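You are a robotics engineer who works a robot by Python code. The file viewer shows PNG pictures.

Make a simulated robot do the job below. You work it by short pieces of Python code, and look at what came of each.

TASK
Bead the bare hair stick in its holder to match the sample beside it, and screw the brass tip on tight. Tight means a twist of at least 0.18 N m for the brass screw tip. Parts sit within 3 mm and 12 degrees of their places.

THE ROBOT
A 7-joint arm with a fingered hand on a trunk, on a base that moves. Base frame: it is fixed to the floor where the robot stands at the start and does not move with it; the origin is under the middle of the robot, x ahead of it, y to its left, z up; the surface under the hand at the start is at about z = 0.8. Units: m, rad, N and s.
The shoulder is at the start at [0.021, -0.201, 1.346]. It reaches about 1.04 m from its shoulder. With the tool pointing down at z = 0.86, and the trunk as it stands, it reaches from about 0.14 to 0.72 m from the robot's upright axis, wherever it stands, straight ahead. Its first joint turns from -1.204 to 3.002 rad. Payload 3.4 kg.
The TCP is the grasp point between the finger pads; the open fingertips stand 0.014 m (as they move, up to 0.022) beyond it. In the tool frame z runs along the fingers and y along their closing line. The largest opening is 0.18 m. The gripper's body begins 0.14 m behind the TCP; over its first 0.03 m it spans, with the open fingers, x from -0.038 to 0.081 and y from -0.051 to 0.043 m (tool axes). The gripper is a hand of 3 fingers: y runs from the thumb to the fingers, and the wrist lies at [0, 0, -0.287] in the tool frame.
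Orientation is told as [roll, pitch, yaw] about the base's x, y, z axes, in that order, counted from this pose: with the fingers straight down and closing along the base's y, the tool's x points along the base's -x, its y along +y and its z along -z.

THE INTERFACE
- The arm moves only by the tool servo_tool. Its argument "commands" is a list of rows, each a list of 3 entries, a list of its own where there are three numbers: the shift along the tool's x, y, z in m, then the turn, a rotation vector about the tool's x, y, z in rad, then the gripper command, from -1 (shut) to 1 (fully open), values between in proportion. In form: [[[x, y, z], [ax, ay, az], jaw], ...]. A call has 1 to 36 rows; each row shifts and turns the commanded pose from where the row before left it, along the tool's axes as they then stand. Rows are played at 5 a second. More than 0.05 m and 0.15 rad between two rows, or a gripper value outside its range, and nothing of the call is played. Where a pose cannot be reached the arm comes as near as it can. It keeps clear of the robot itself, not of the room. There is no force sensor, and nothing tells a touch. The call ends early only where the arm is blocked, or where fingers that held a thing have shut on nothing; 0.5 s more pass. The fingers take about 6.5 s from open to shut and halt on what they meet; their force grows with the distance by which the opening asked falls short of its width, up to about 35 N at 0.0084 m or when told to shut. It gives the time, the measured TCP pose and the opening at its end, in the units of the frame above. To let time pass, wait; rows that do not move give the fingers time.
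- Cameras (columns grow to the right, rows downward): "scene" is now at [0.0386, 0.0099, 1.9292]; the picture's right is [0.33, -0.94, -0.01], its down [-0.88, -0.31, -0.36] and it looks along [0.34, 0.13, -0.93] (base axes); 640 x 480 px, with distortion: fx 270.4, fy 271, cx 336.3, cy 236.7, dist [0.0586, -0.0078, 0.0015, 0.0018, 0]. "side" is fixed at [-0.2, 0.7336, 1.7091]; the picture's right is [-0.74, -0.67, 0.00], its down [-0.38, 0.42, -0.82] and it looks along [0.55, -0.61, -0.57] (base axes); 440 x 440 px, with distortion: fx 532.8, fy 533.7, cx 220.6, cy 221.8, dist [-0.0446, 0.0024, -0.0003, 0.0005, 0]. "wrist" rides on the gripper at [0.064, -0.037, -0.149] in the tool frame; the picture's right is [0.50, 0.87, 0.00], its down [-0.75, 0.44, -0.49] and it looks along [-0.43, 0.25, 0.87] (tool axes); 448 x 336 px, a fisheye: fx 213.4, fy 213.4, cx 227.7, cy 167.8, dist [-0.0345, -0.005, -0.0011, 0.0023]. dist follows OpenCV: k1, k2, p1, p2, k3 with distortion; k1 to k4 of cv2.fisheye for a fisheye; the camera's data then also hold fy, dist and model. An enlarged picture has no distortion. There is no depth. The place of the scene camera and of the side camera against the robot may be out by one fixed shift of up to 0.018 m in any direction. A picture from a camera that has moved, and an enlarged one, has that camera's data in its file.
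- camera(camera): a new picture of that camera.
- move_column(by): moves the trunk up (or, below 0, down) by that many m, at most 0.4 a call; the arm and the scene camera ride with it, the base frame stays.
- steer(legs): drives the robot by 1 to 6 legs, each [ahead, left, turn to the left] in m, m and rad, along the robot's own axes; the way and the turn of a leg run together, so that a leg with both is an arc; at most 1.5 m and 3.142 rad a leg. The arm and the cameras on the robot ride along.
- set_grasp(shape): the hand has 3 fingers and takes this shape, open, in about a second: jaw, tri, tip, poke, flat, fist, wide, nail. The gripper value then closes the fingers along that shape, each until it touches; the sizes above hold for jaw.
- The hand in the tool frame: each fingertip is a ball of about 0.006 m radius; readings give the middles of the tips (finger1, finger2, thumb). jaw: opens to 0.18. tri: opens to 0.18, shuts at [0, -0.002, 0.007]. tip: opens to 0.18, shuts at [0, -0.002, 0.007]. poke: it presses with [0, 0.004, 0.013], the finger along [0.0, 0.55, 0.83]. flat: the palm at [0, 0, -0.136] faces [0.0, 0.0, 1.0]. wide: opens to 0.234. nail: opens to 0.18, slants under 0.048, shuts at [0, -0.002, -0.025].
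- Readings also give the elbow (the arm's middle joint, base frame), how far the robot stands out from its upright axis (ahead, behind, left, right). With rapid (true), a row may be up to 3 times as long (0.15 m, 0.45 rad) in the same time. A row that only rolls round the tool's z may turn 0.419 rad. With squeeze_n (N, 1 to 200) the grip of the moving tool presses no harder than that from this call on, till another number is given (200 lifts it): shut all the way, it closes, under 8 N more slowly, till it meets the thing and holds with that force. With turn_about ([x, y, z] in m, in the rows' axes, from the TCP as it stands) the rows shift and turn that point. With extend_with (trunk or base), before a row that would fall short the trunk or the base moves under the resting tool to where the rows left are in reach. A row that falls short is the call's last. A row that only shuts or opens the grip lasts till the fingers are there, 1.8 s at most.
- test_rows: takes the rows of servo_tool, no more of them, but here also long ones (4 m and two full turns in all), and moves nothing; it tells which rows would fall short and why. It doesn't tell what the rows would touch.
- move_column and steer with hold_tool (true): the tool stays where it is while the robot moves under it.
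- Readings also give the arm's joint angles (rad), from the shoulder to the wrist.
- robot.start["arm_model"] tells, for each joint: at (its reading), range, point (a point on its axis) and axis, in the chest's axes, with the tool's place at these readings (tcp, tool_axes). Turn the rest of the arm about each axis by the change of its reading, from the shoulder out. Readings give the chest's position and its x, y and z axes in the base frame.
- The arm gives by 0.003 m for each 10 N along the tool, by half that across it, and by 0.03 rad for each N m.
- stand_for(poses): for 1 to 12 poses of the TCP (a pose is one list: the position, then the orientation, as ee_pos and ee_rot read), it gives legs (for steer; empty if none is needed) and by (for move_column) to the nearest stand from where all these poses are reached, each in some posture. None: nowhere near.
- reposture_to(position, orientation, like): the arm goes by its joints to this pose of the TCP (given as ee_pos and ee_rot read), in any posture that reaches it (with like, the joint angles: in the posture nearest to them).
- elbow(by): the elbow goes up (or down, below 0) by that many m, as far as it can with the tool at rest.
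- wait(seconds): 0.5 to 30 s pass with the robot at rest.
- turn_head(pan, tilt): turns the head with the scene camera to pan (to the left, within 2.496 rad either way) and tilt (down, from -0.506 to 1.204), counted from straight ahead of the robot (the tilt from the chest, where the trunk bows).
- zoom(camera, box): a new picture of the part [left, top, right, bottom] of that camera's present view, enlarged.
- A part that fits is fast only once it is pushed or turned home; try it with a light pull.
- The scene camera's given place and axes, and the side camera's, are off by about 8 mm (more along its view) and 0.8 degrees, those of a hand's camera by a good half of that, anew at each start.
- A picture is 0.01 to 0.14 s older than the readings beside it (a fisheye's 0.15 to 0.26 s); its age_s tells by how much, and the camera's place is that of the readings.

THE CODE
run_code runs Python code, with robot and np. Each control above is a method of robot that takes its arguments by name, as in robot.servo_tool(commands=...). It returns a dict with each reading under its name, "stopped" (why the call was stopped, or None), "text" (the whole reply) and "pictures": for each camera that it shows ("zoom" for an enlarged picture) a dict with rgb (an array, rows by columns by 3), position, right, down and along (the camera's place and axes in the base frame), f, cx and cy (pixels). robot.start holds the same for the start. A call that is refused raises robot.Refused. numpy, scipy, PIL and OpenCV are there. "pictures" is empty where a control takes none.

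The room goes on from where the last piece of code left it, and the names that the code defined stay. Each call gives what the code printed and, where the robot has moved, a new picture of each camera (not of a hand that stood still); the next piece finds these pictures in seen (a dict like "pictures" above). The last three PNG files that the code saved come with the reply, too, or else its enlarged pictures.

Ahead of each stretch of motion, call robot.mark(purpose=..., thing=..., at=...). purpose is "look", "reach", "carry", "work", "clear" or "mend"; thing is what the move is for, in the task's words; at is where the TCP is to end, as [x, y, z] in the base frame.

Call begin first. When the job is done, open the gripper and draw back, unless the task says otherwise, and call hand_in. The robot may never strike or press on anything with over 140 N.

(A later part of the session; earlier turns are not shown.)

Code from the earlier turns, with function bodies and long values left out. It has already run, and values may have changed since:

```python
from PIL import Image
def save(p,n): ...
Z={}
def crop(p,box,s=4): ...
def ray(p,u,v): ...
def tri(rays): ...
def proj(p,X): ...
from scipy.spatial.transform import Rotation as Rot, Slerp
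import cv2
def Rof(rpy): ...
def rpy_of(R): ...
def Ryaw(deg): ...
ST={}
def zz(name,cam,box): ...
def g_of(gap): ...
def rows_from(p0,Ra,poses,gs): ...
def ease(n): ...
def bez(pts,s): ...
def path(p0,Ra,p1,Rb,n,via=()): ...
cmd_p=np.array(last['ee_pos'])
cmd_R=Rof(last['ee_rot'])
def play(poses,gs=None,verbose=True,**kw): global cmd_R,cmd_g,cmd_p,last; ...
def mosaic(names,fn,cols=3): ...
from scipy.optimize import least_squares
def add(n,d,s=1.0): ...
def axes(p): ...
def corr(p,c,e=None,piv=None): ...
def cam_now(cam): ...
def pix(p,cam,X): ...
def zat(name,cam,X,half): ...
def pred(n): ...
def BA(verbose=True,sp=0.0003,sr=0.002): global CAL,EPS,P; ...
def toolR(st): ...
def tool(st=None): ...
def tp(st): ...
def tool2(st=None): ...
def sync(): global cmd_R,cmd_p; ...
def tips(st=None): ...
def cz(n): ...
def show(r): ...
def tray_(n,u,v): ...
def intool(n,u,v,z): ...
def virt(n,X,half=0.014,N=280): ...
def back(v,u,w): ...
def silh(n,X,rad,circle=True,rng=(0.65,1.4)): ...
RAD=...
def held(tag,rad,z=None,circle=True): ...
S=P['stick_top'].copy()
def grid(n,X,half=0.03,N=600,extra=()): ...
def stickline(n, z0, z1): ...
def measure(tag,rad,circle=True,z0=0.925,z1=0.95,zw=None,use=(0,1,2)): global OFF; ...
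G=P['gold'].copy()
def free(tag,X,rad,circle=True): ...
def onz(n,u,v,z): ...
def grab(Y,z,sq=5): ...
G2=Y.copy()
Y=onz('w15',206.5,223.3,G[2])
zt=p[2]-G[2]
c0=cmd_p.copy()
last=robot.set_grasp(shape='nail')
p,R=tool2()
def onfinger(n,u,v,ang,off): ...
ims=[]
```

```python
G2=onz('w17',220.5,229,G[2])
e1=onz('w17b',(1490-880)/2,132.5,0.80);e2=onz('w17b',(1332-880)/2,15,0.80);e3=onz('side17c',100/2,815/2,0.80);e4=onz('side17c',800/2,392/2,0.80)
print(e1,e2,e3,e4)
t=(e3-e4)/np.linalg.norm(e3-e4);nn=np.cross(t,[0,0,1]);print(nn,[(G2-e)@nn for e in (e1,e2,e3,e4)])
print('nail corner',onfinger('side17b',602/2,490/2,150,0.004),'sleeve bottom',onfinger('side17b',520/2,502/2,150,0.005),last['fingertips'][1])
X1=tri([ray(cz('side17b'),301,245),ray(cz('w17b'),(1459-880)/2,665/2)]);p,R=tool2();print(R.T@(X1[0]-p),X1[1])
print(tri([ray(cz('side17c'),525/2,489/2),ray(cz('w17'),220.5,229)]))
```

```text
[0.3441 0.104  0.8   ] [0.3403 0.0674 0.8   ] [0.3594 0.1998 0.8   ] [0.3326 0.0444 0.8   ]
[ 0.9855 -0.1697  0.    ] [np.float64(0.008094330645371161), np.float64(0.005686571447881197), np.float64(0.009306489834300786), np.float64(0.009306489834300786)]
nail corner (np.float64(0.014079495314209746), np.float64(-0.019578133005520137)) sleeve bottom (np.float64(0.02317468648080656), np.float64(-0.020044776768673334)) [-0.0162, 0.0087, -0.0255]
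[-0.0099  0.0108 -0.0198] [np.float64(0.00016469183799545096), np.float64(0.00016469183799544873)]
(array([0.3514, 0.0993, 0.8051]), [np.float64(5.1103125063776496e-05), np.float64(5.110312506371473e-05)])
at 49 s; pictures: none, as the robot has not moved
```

```python
G2=np.array([0.3515,0.0994,0.805]);sync()
robot.mark(purpose='reach',thing='gold bead',at=[0.3525,0.0992,0.7805])
r=play(path(cmd_p,cmd_R,[0.3522,0.0993,0.786],Ryaw(20),8))
Y=free('18',G2,0.0073,False)
mosaic([crop(Z['w18'],(100,100,350,350),3),crop(Z['side18'],(95,95,345,345),3)],'b.png');pred('side18');pred('w18')
```

```text
t 50.6 pos [0.3511, 0.1001, 0.786] rot [0.003, -0.004, 0.347] gap 0.0254 stopped None
 tips [[0.0175, 0.009, -0.0247], [-0.0162, 0.0087, -0.0255], [0.0005, -0.0188, -0.0248]] 
 q [0.888, 0.246, -1.689, 1.92, 0.841, -1.548, -0.194] chest [0.0047, -0.0034, 1.3454]
 by cam [0.352  0.0982 0.7837] [ 0.0019 -0.004   0.3458]
 meas-cmd mm [-0.66 -0.13 -1.14] rot mrad [ 3.7 -2.9 -2.6]
uv [222.0347 206.1444] pred [215.9215 215.9626] r 0.007161514292184155 86 world [0.35   0.0988 0.805 ] in tool [ 0.0014  0.0002 -0.0201]
a.png cell 448 448
b.png cell 750 750
side18 f 4658.7 {'blue': (108.5, 7.9), 'gold': (213.1, 201.7), 'F0': (271.5, 251.9), 'F1': (149.5, 210.2), 'F2': (249.7, 156.7)}
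w18 f 1260.2 {'gold': (162.5, 220.4), 'F0': (358.8, 153.3), 'F1': (208.7, 362.9), 'F2': (76.0, 157.8)}
at 51 s; pictures: scene, wrist, side, a.png, b.png
```

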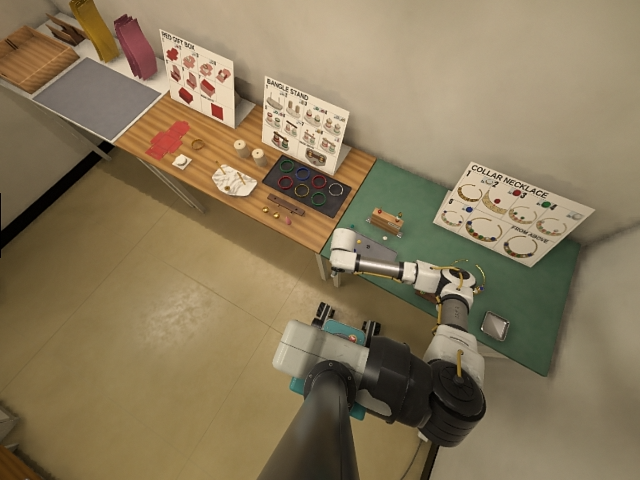

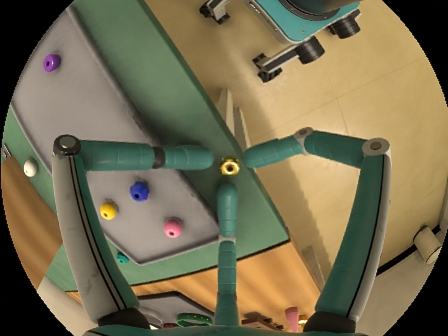

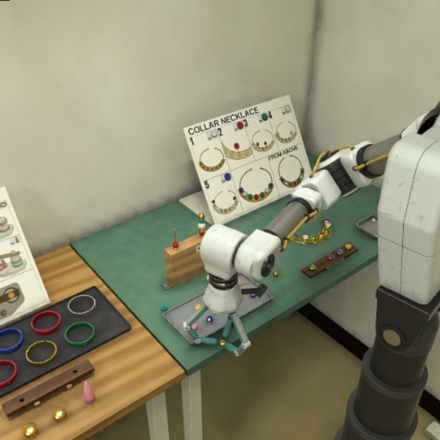

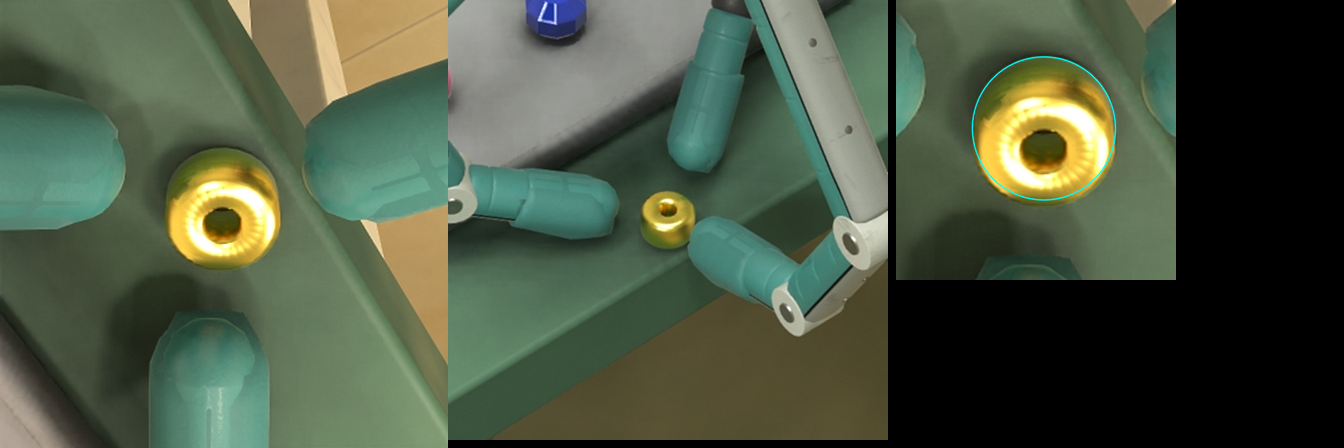

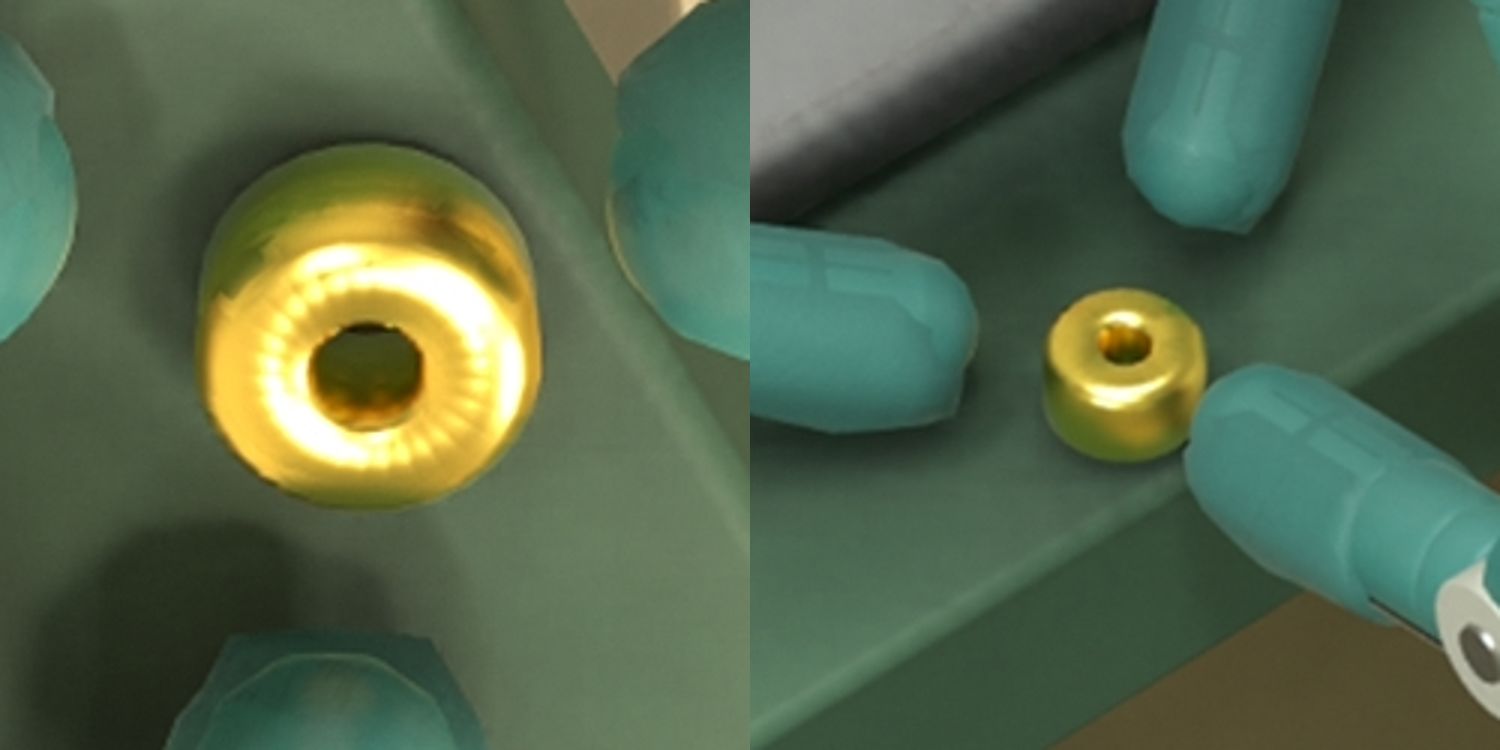

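```python
def locate(tag,ks=('white','yellow','pink')):
    t=last['time'];p,R=tool();ob=[];ims=[]
    for k in ks:
        n='w%s_%s'%(tag,k);zat(n,'wrist',P[k],30);s=silh(n,P[k],RAD[k])
        if s is None: continue
        print(k,np.round(s['uv']-proj(cz(n),P[k]),1),round(s['r']*1000,2),s['n']);ims.append(s['im'])
        if s['n']>50 and abs(s['r']-RAD[k])<0.0003: ob.append((n,k,s['uv']))
    D=np.concatenate([np.array(last['ee_pos'])-p,Rot.from_matrix(Rof(last['ee_rot'])@R.T).as_rotvec()]);w=np.array([0.0008]*3+[0.0012]*3)
    def f(e): return np.concatenate([e/w,(e-D)/w]+[(proj(corr(Z[n],CAL['wrist'],e,p),P[k])-uv)/1.0 for n,k,uv in ob])
    s=least_squares(f,D/2,x_scale=0.001);EPS[t]=s.x
    print('res',np.round(f(s.x),1),'sd',np.sqrt(np.diag(np.linalg.inv(s.jac.T@s.jac)))[:3]*1000)
    p,R=tool2();print('pose',p,rpy_of(R));mosaic(ims,'c.png')
locate('18')
Y=onz('w18',223.3,209,0.805);p,R=tool2();print(Y,R.T@(Y-p))
```

```text
white [ 0.4 -0.4] 9.3 47
yellow [ 6.9 -4.8] 8.48 87
pink [ 8.2 -7.8] 8.46 82
res [ 0.7  0.9  2.5  0.5  0.1  0.4  1.8 -1.4 -0.4 -0.3 -0.2 -0.6  0.1 -0.4 -0.4  0.6] sd [0.3138 0.1688 0.297 ]
pose [0.3525 0.099  0.7857] [ 0.0025 -0.0041  0.3463]
c.png cell 280 280
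[0.3515 0.0994 0.805 ] [ 0.0008  0.0008 -0.0193]
at 51 s; pictures: c.png
```

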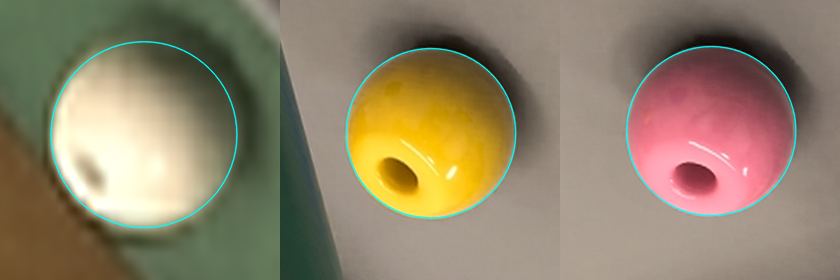

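```python
sync()
r=play(path(cmd_p,cmd_R,cmd_p+[0,0,-0.005],cmd_R,3))
locate('19',('yellow','pink'))
p,R=tool2();print('bead in tool',R.T@(G2-p),'world off',G2-p)
Y=free('19',G2,0.0073,False)
```

```text
t 51.5 pos [0.3524, 0.098, 0.7823] rot [0.003, -0.005, 0.347] gap 0.026 stopped None
 tips [[0.0175, 0.009, -0.0247], [-0.0162, 0.0087, -0.0255], [0.0007, -0.0186, -0.026]] 
 q [0.883, 0.244, -1.695, 1.911, 0.834, -1.541, -0.195] chest [0.0043, -0.0037, 1.3455]
 by cam [0.352  0.0994 0.7818] [ 0.0046 -0.0053  0.3468]
 meas-cmd mm [-0.35 -0.24  1.34] rot mrad [ 1.6 -0.6  0.6]
yellow [-8.9  2.4] 8.52 82
pink [-6.9  2.5] 8.53 79
res [-0.1  0.1 -0.8 -0.5  0.1  0.1 -0.6  1.9 -1.4  0.8  0.4 -0.1  1.2 -0.6 -0.6  0.4] sd [0.3155 0.1686 0.2881]
pose [0.3519 0.0995 0.7812] [ 0.004  -0.0049  0.3469]
c.png cell 280 280
bead in tool [ 0.0003  0.0001 -0.0238] world off [-0.0004 -0.0001  0.0238]
uv [224.7175 222.6979] pred [222.5892 225.8186] r 0.007325173648167724 85 world [0.351  0.0992 0.805 ] in tool [ 0.0008  0.0001 -0.0238]
a.png cell 448 448
at 52 s; pictures: scene, wrist, side, c.png, a.png
```

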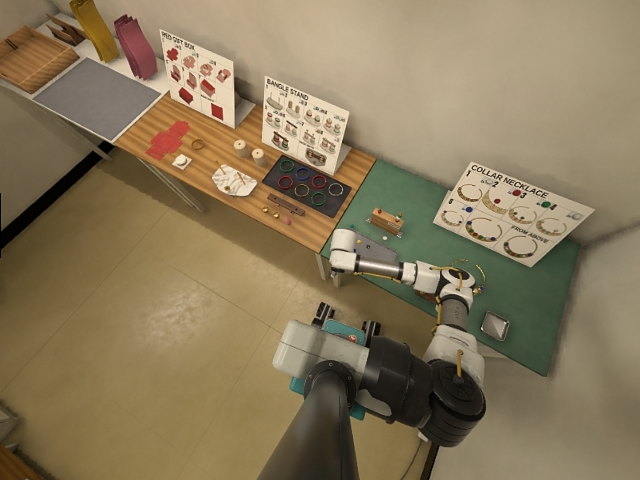

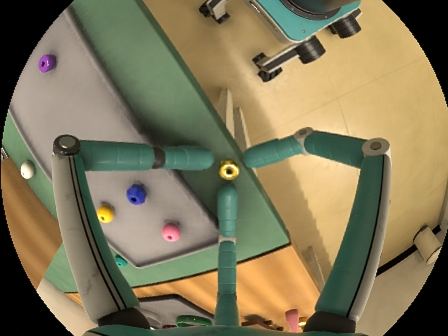

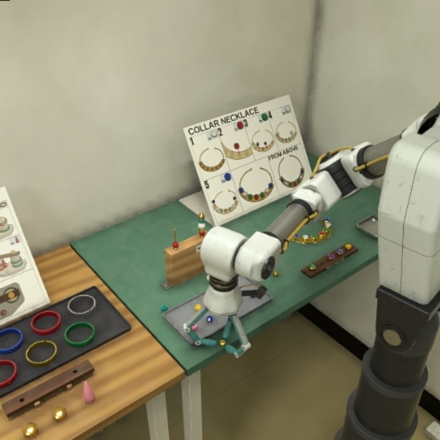

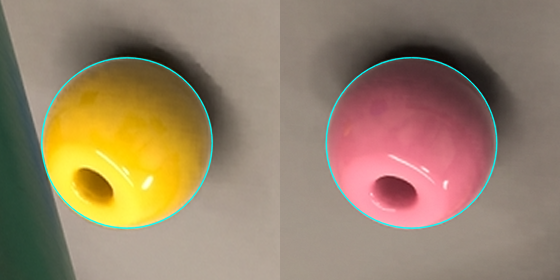

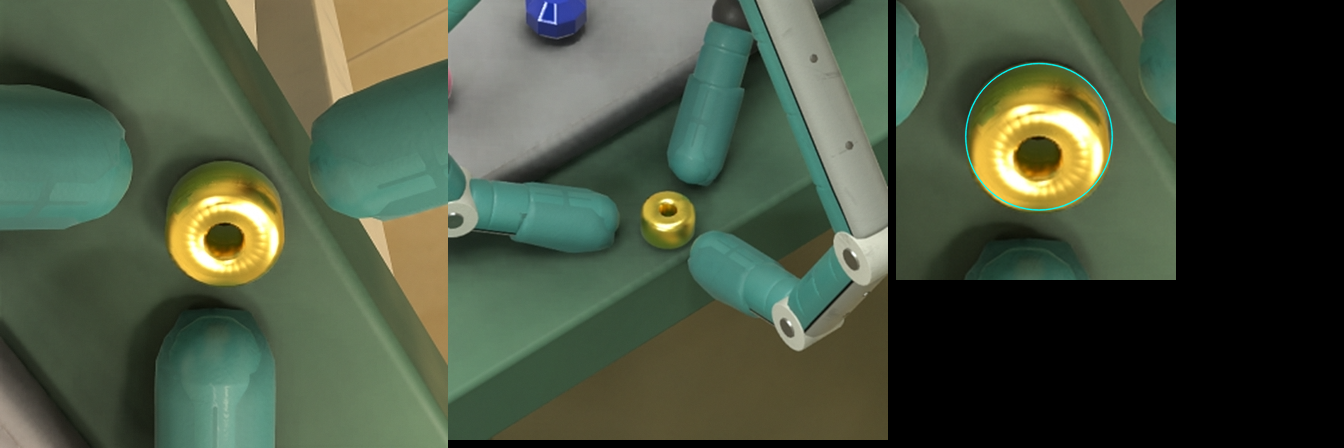

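```python
sync()
r=play([(cmd_p.copy(),cmd_R)]*2,-1,squeeze_n=5)
p,R=tool2();zt=p[2]-0.805
s=held('20',0.0073,zt,False)
mosaic([crop(Z['w20'],(100,100,350,350),3),crop(Z['side20'],(95,95,345,345),3)],'b.png')
```

```text
t 52.7 pos [0.3521, 0.0998, 0.7801] rot [0.003, -0.005, 0.347] gap 0.0126 stopped None
 tips [[0.0112, 0.0058, -0.0262], [-0.0086, 0.0058, -0.0247], [0.0005, -0.0117, -0.0254]] 
 q [0.883, 0.244, -1.695, 1.909, 0.834, -1.541, -0.197] chest [0.0044, -0.0039, 1.3454]
 by cam [0.3513 0.0994 0.7806] [ 0.0047 -0.0059  0.3467]
 meas-cmd mm [-0.21  0.08 -0.84] rot mrad [-0.  -0.6 -0.1]
uv [219.6155 236.0428] r 0.006534357649308669 69 bead in tool [-0.0015  0.0007 -0.0247] tips centre [ 0.001  -0.     -0.0254]
b.png cell 750 750
at 53 s; pictures: scene, wrist, side, b.png
```

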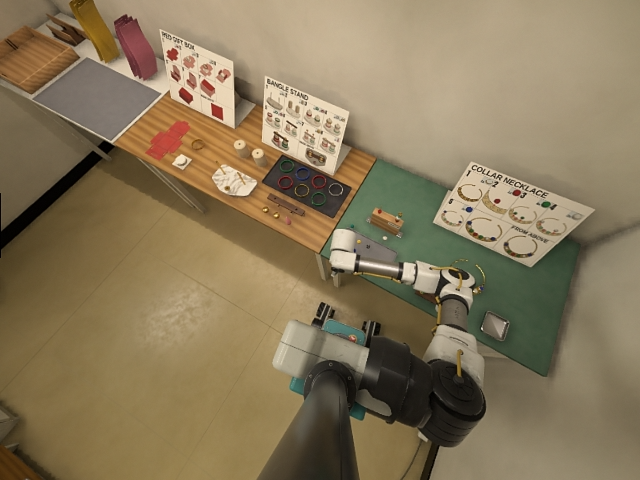

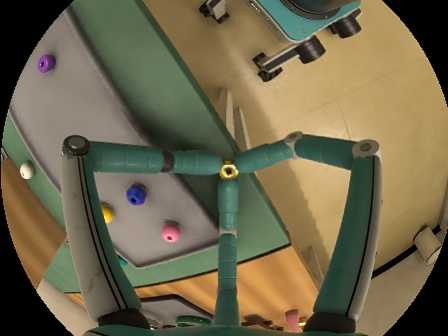

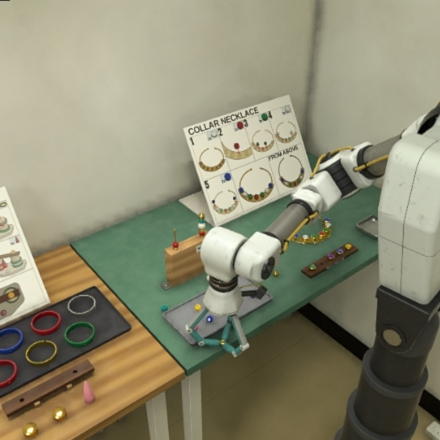

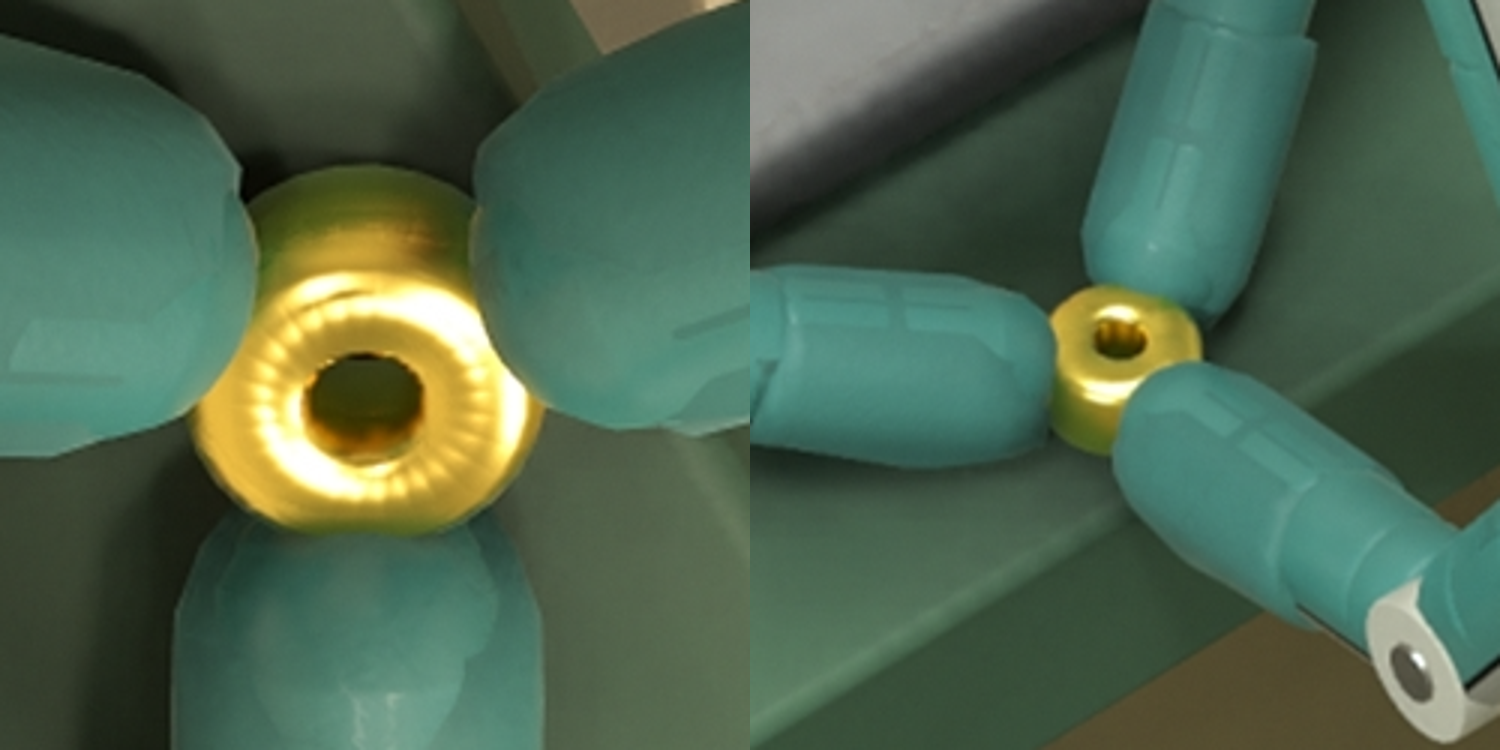

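```python
bt=intool('w20',222.3,217.3,-0.0245);print(bt)
sync();Rg=Rot.from_euler('z',np.radians(46)).as_matrix()@cmd_R
Sn=S+[0.0002,0.0005,0]
tg=Sn+[0,0,0.010]-Rg@bt
robot.mark(purpose='carry',thing='gold bead',at=[float(S[0]),float(S[1]),0.906])
c0=cmd_p+[0.001,0,0.016]
ps=[(cmd_p+[0,0,0.003],cmd_R),(cmd_p+[0,0,0.009],cmd_R),(c0,cmd_R)]
n=22;tt=np.arange(1,n+1)/n;ss=np.sin(np.pi/2*(0.35*tt+0.65*tt**1.6))
rv=Rot.from_matrix(Rg@cmd_R.T).as_rotvec()
ps+=[(bez([c0,c0+[0.01,0,0.07],[0.40,0.085,1.0],tg+[-0.02,0.005,0.055],tg+[0,0,0.035]],s),Rot.from_rotvec(rv*min(1,s*1.12)).as_matrix()@cmd_R) for s in ss]
r=play(ps)
measure('21',0.0073,False,z0=0.935,z1=0.955)
```

```text
[ 0.0008 -0.0003 -0.0245]
t 57.8 pos [0.5831, 0.0184, 0.9879] rot [0.008, -0.006, 1.152] gap 0.0124 stopped None
 tips [[0.0096, 0.0056, -0.0249], [-0.0104, 0.0061, -0.0248], [0.0002, -0.0108, -0.0259]] 
 q [1.326, 0.326, -1.428, 1.635, 1.34, -1.641, -1.438] chest [0.0052, -0.0035, 1.3456]
 by cam [0.5825 0.0178 0.9875] [ 0.0059 -0.0055  1.152 ]
 meas-cmd mm [ 0.82  1.16 -0.5 ] rot mrad [1.6 2.7 2.3]
w21 [0.9915 0.1302] stick [2.   2.05 2.   2.05 2.  ] r 6.64 n 73 rel -2.52
side21 [-0.6713 -0.7412] stick [-0.6  -0.55 -0.6  -0.6  -0.6 ] r 6.98 n 58 rel -2.71
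scene21 [ 0.0255 -0.9997] stick [-0.55 -0.55 -0.55 -0.5  -0.55] r 6.51 n 79 rel 0.07
offset mm [-1.0802  1.4445  0.    ] res [ 1.6401  2.3638 -1.5388] tri [0.5828 0.0172 1.0115] by arm [0.5828 0.0171 1.0122]
a.png cell 600 600
b.png cell 280 280
at 58 s; pictures: scene, wrist, side, a.png, b.png
```

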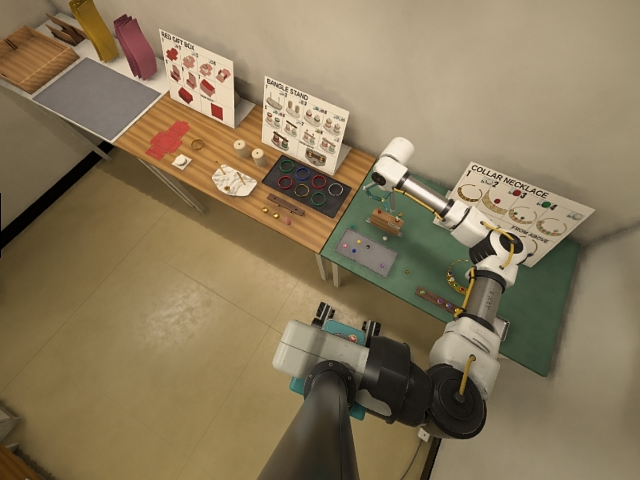

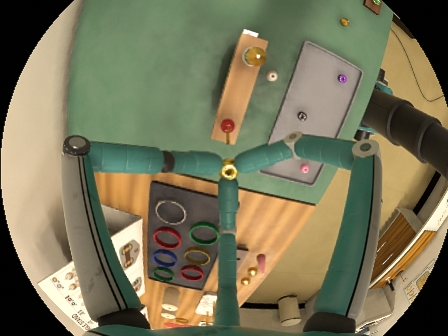

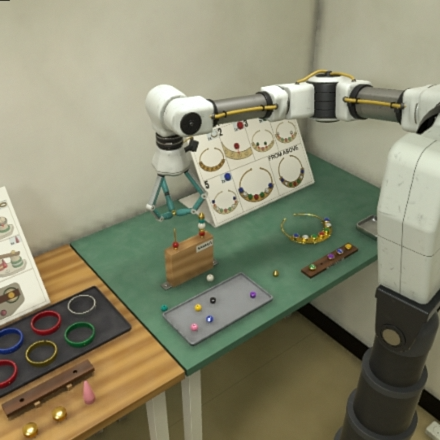

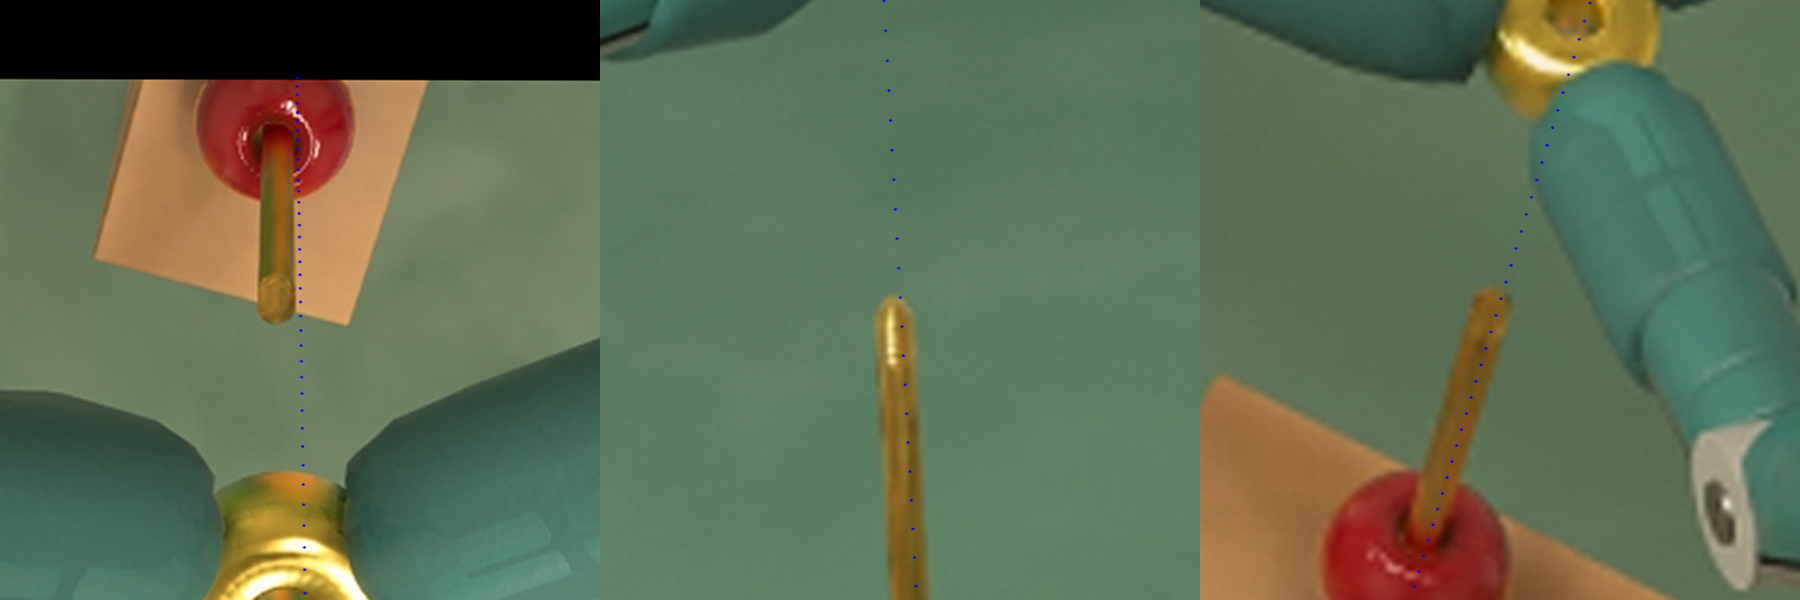

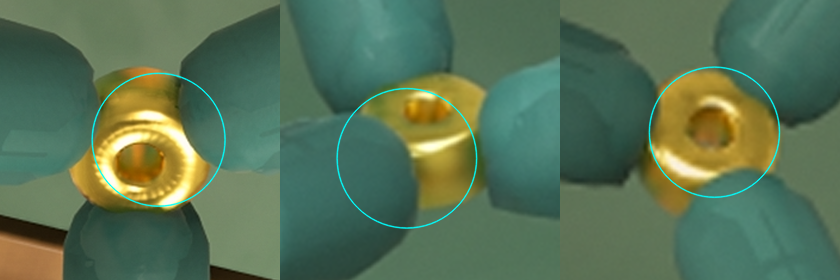

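```python
def closeup(tag,Xb,half=0.012,N=600):
    global V
    zat('w'+tag,'wrist',Xb,30);zat('side'+tag,'side',Xb,20);zat('scene'+tag,'scene',Xb,14)
    V=[virt(n+tag,Xb,half,N) for n in ('w','side','scene')]
    return V
def overlay(V,C,ax,rings,fn='a.png',line=True):
    ax=np.array(ax,float)/np.linalg.norm(ax);e1=np.cross(ax,[1,0,0]);e1/=np.linalg.norm(e1);e2=np.cross(ax,e1);ims=[]
    for v in V:
        im=v['rgb'].copy();off=v.get('off',np.zeros(3))
        for rr,h in rings:
            for t in np.linspace(0,2*np.pi,40,endpoint=False):
                u=proj(v,C+off+ax*h+rr*(np.cos(t)*e1+np.sin(t)*e2));cv2.circle(im,(int(u[0]*16),int(u[1]*16)),20,(0,0,255),-1,cv2.LINE_AA,4)
        ims.append(Image.fromarray(im))
    mosaic(ims,fn)
p,R=tool2();Xb=p+R@bt
V=closeup('21c',Xb);mosaic([Image.fromarray(v['rgb']) for v in V],'b.png')
GR=[(0.0023,0.0047),(0.007,0.0028),(0.007,-0.0028)]
V0=[virt('w19',onz('w19',225,223,0.805),0.012,600),virt('side19',G2,0.012,600),virt('scene_a',G,0.012,600)]
V0[0]['off']=onz('w19',225,223,0.805)-G2;V0[2]['off']=G-G2
overlay(V0,G2,[0,0,1],GR)
```

```text
b.png cell 600 600
a.png cell 600 600
at 58 s; pictures: b.png, a.png
```

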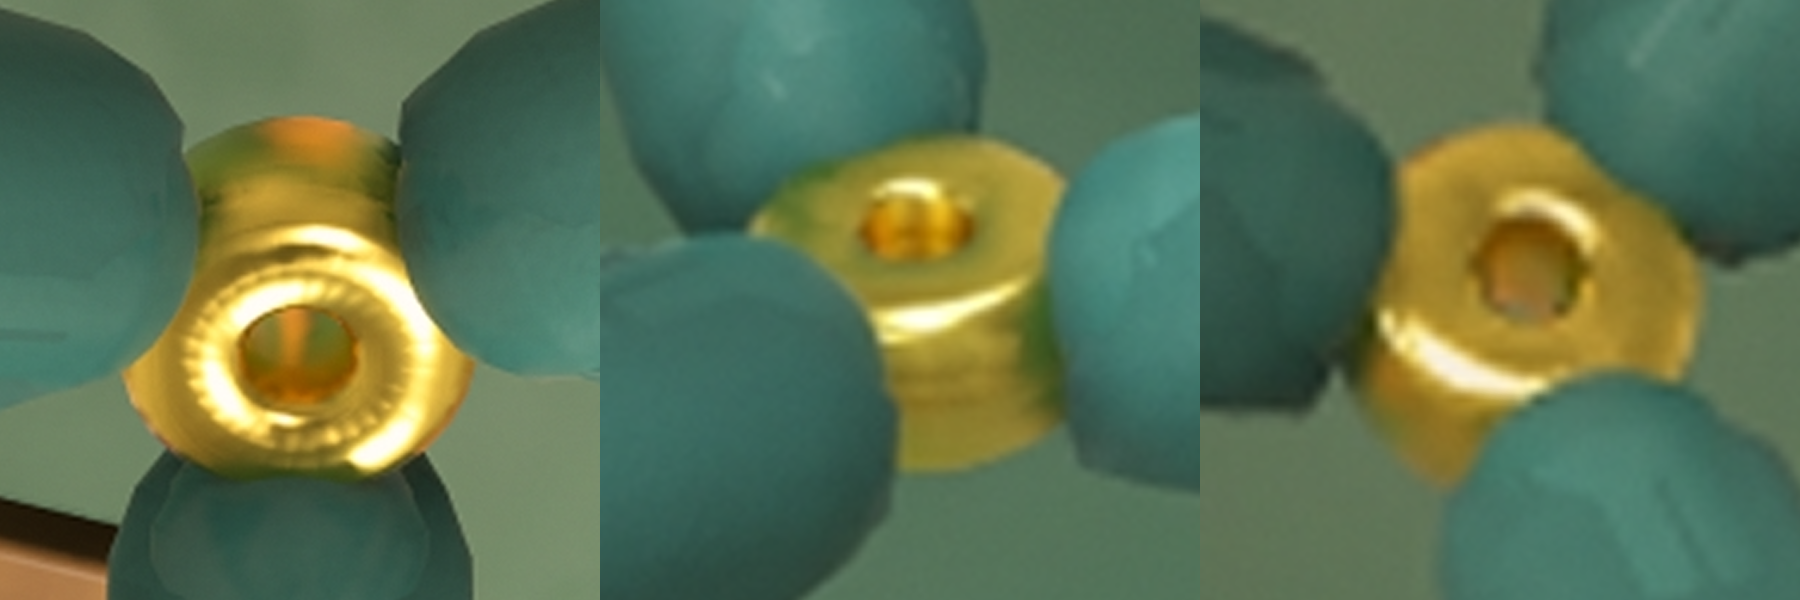

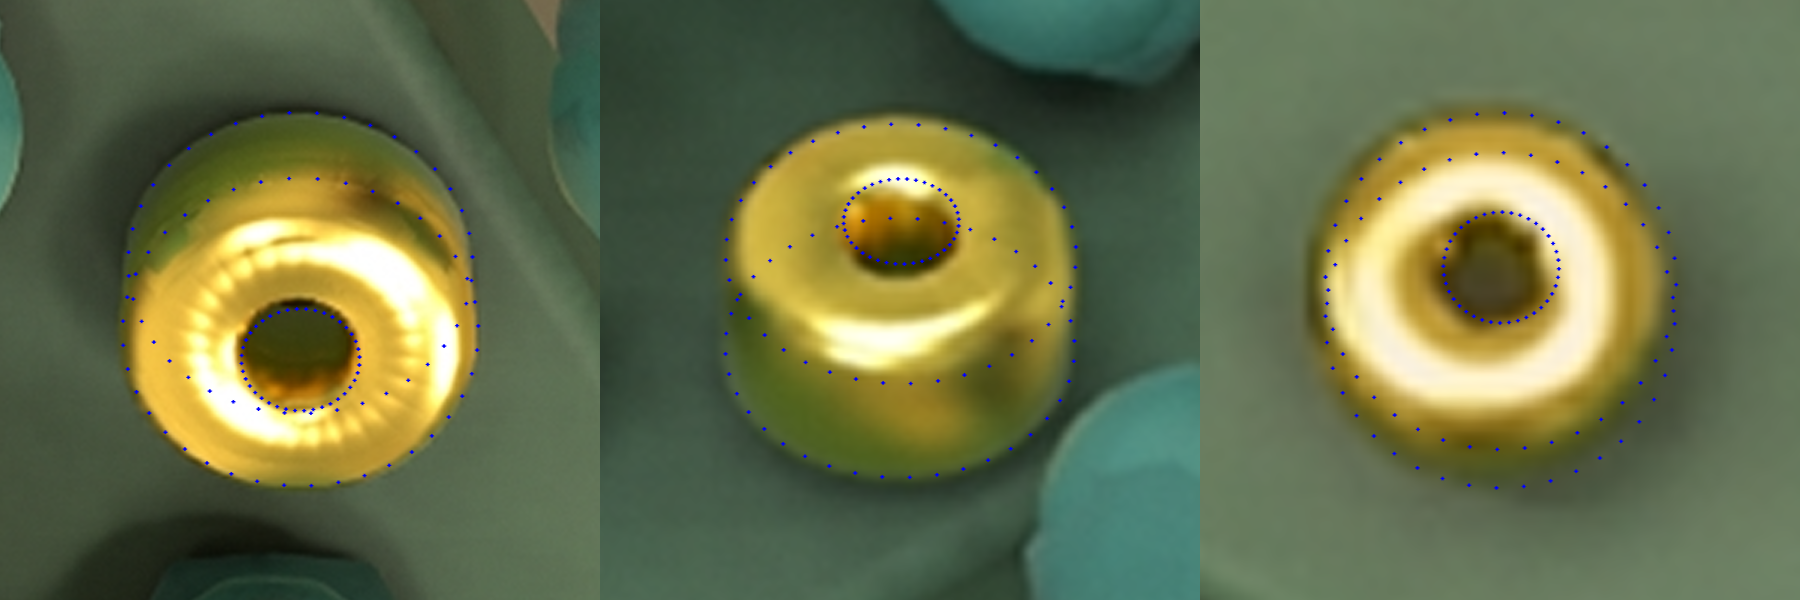

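```python
def settemp(V,uvs,hw=110):
    global TEMP
    TEMP=[v['rgb'][int(w)-hw:int(w)+hw+1,int(u)-hw:int(u)+hw+1].copy() for v,(u,w) in zip(V,uvs)]
def measure2(tag,h,z0=0.935,z1=0.955,use=(0,1,2),uvs=None,zw=0.022):
    global OFF,HOLE,V
    p,R=tool2();Xb=p+R@bt;rays=[];A=[];b=[];ims=[];V=[]
    ns=['w'+tag,'side'+tag,'scene'+tag];mid=(Xb+S-[0,0,0.02])/2
    zat(ns[0],'wrist',mid,37);zat(ns[1],'side',mid,25);zat(ns[2],'scene',mid,16)
    for i,n in enumerate(ns):
        v=virt(n,Xb,0.012,600);V.append(v)
        if uvs is None:
            m=cv2.matchTemplate(v['rgb'],TEMP[i],cv2.TM_CCOEFF_NORMED);_,sc,_,loc=cv2.minMaxLoc(m);uv=np.array(loc)+TEMP[i].shape[0]//2
        else: uv=np.array(uvs[i]);sc=1
        im=v['rgb'].copy();cv2.drawMarker(im,(int(uv[0]),int(uv[1])),(0,255,255),cv2.MARKER_CROSS,40,1)
        a,d=ray(v,*uv);rays.append((a,d));X=a+d*((Xb+[0,0,h]-a)@d)
        lat,o=stickline(n,z0,min(z1,Xb[2]-zw) if i==0 else z1)
        if len(o):
            so=np.median(o[:,1]);rel=(X-S)@lat-so
            for z in np.arange(0.93,1.03,0.001):
                u=proj(v,np.array([S[0],S[1],z])+lat*so);cv2.circle(im,(int(u[0]*16),int(u[1]*16)),20,(0,0,255),-1,cv2.LINE_AA,4)
            print(n,lat[:2],'stick',np.round(o[:,1]*1000,2),'match %.2f rel %.2f'%(sc,rel*1000),uv)
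            if i in use: A.append(lat[:2]);b.append(rel)
        ims.append(Image.fromarray(im))
    OFF=np.append(np.linalg.lstsq(np.array(A),np.array(b),rcond=None)[0],0);HOLE=tri(rays[1:])[0]
    print('offset mm',OFF*1000,'res',(np.array(A)@OFF[:2]-b)*1000,'centre tri',tri(rays)[0]-[0,0,h],HOLE-[0,0,h],'by arm',Xb)
    mosaic([grid(n,S,0.025)[1] for n in ns],'a.png');mosaic(ims,'b.png')
settemp(V,[(298,356),(317,228),(330,270)],150)
measure2('21',0.0042)
if np.linalg.norm(OFF)<0.004:
    sync();p,R=tool2();dz=0.9677+0.0047+0.0035-(p+R@bt)[2]
    r=play(path(cmd_p,cmd_R,cmd_p-OFF+[0,0,dz],cmd_R,6))
    measure2('22',0.0042)
```

```text
w21 [0.9915 0.1302] stick [2. 2. 2. 2. 2.] match 0.99 rel -0.62 [298 357]
side21 [-0.6713 -0.7412] stick [-0.6  -0.6  -0.55 -0.6  -0.6 ] match 0.98 rel -0.57 [315 226]
scene21 [ 0.0255 -0.9997] stick [-0.55 -0.55 -0.5  -0.55 -0.55] match 0.98 rel -0.35 [327 270]
offset mm [-0.4243  0.6069  0.    ] res [ 0.2823  0.4068 -0.2649] centre tri [0.5825 0.0168 1.0118] [0.5825 0.0164 1.0114] by arm [0.5828 0.0171 1.0122]
a.png cell 600 600
b.png cell 600 600
t 59.4 pos [0.5846, 0.0165, 0.9504] rot [0.008, -0.006, 1.152] gap 0.0119 stopped None
 tips [[0.0096, 0.0056, -0.0249], [-0.0086, 0.005, -0.0261], [0.0002, -0.0108, -0.0259]] 
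 q [1.279, 0.321, -1.457, 1.606, 1.293, -1.593, -1.457] chest [0.0052, -0.0035, 1.3456]
 by cam [0.5833 0.0157 0.9513] [ 0.0069 -0.0065  1.1511]
 meas-cmd mm [ 0.77 -1.39 -0.57] rot mrad [ 0.7  0.3 -0.4]
w22 [0.9898 0.1423] stick [0.95 0.95 0.95 0.95 0.95] match 0.94 rel 1.33 [298 344]
side22 [-0.6713 -0.7412] stick [-0.55 -0.6  -0.6  -0.6  -0.6 ] match 0.95 rel -0.52 [299 226]
scene22 [ 0.0257 -0.9997] stick [-0.45 -0.45 -0.45 -0.45 -0.5 ] match 0.95 rel 1.06 [315 264]
offset mm [ 1.5819 -0.924   0.    ] res [ 0.1016  0.1461 -0.0939] centre tri [0.584  0.0149 0.9747] [0.5839 0.0149 0.9747] by arm [0.584  0.0151 0.9753]
a.png cell 600 600
b.png cell 600 600
at 59 s; pictures: scene, wrist, side, a.png, b.png
```

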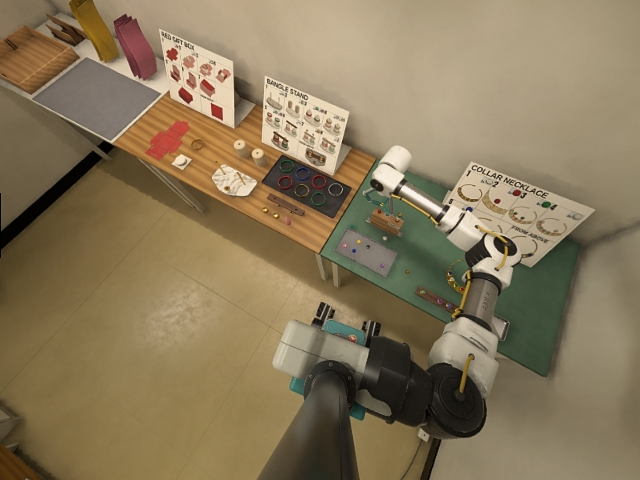

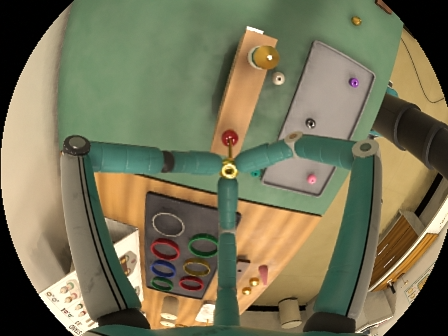

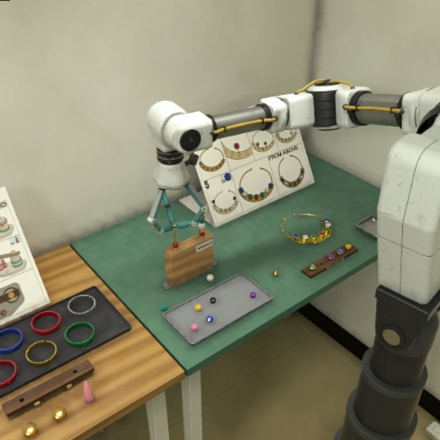

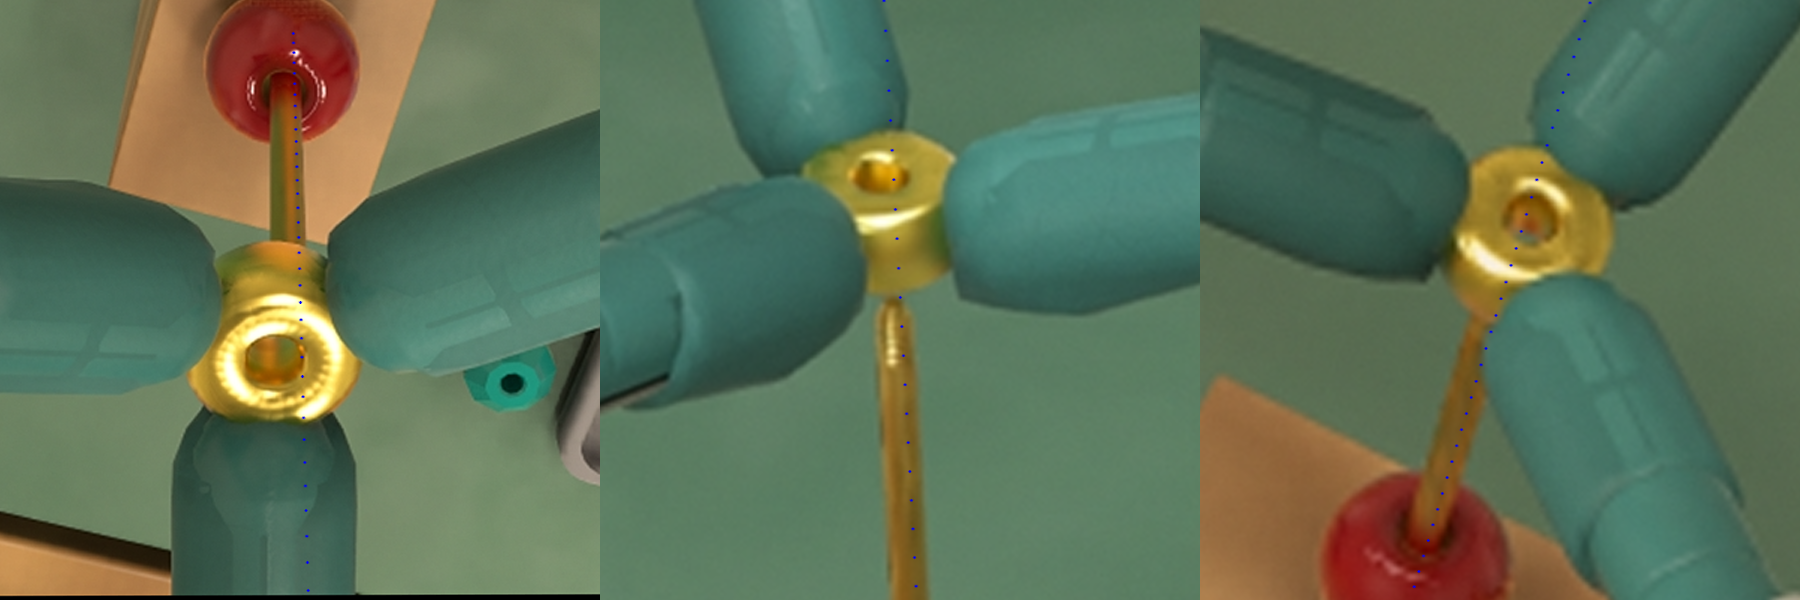

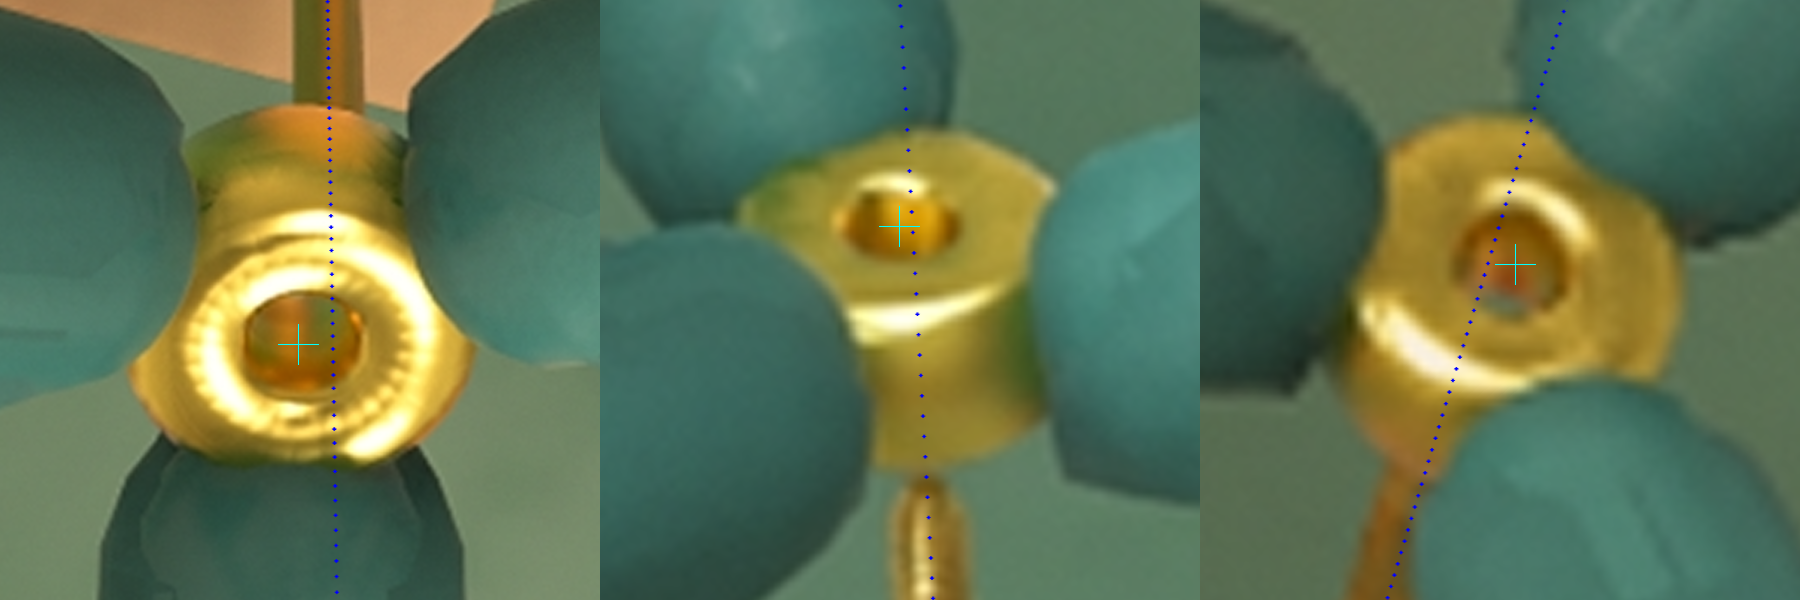

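```python
sync()
c0=cmd_p+[-0.0012,0.0009,0]
r=play([((cmd_p+c0)/2,cmd_R),(c0,cmd_R),(c0+[0,0,-0.001],cmd_R),(c0+[0,0,-0.0027],cmd_R)])
measure2('23',0.0042)
```

```text
t 60.7 pos [0.5826, 0.0185, 0.9475] rot [0.008, -0.006, 1.152] gap 0.0126 stopped None
 tips [[0.0096, 0.0056, -0.0249], [-0.0083, 0.0058, -0.0253], [-0.0005, -0.0125, -0.0256]] 
 q [1.276, 0.321, -1.459, 1.607, 1.288, -1.59, -1.456] chest [0.0051, -0.0035, 1.3456]
 by cam [0.5825 0.0167 0.9487] [ 0.0075 -0.0067  1.1506]
 meas-cmd mm [-0.22  0.58 -0.03] rot mrad [ 0.2  0.3 -0.3]
w23 [0.992  0.1264] stick [0.05 0.05 0.05 0.05] match 0.91 rel 1.12 [296 351]
side23 [-0.6713 -0.7412] stick [-0.55 -0.6  -0.6  -0.6  -0.6 ] match 0.95 rel -0.33 [306 200]
scene23 [ 0.0257 -0.9997] stick [-0.5  -0.5  -0.5  -0.5  -0.65] match 0.97 rel 0.70 [348 250]
offset mm [ 1.2148 -0.6625  0.    ] res [ 0.0058  0.0084 -0.0055] centre tri [0.5828 0.0157 0.9731] [0.5833 0.0153 0.9723] by arm [0.5826 0.0165 0.9726]
a.png cell 600 600
b.png cell 600 600
at 61 s; pictures: scene, wrist, side, a.png, b.png
```

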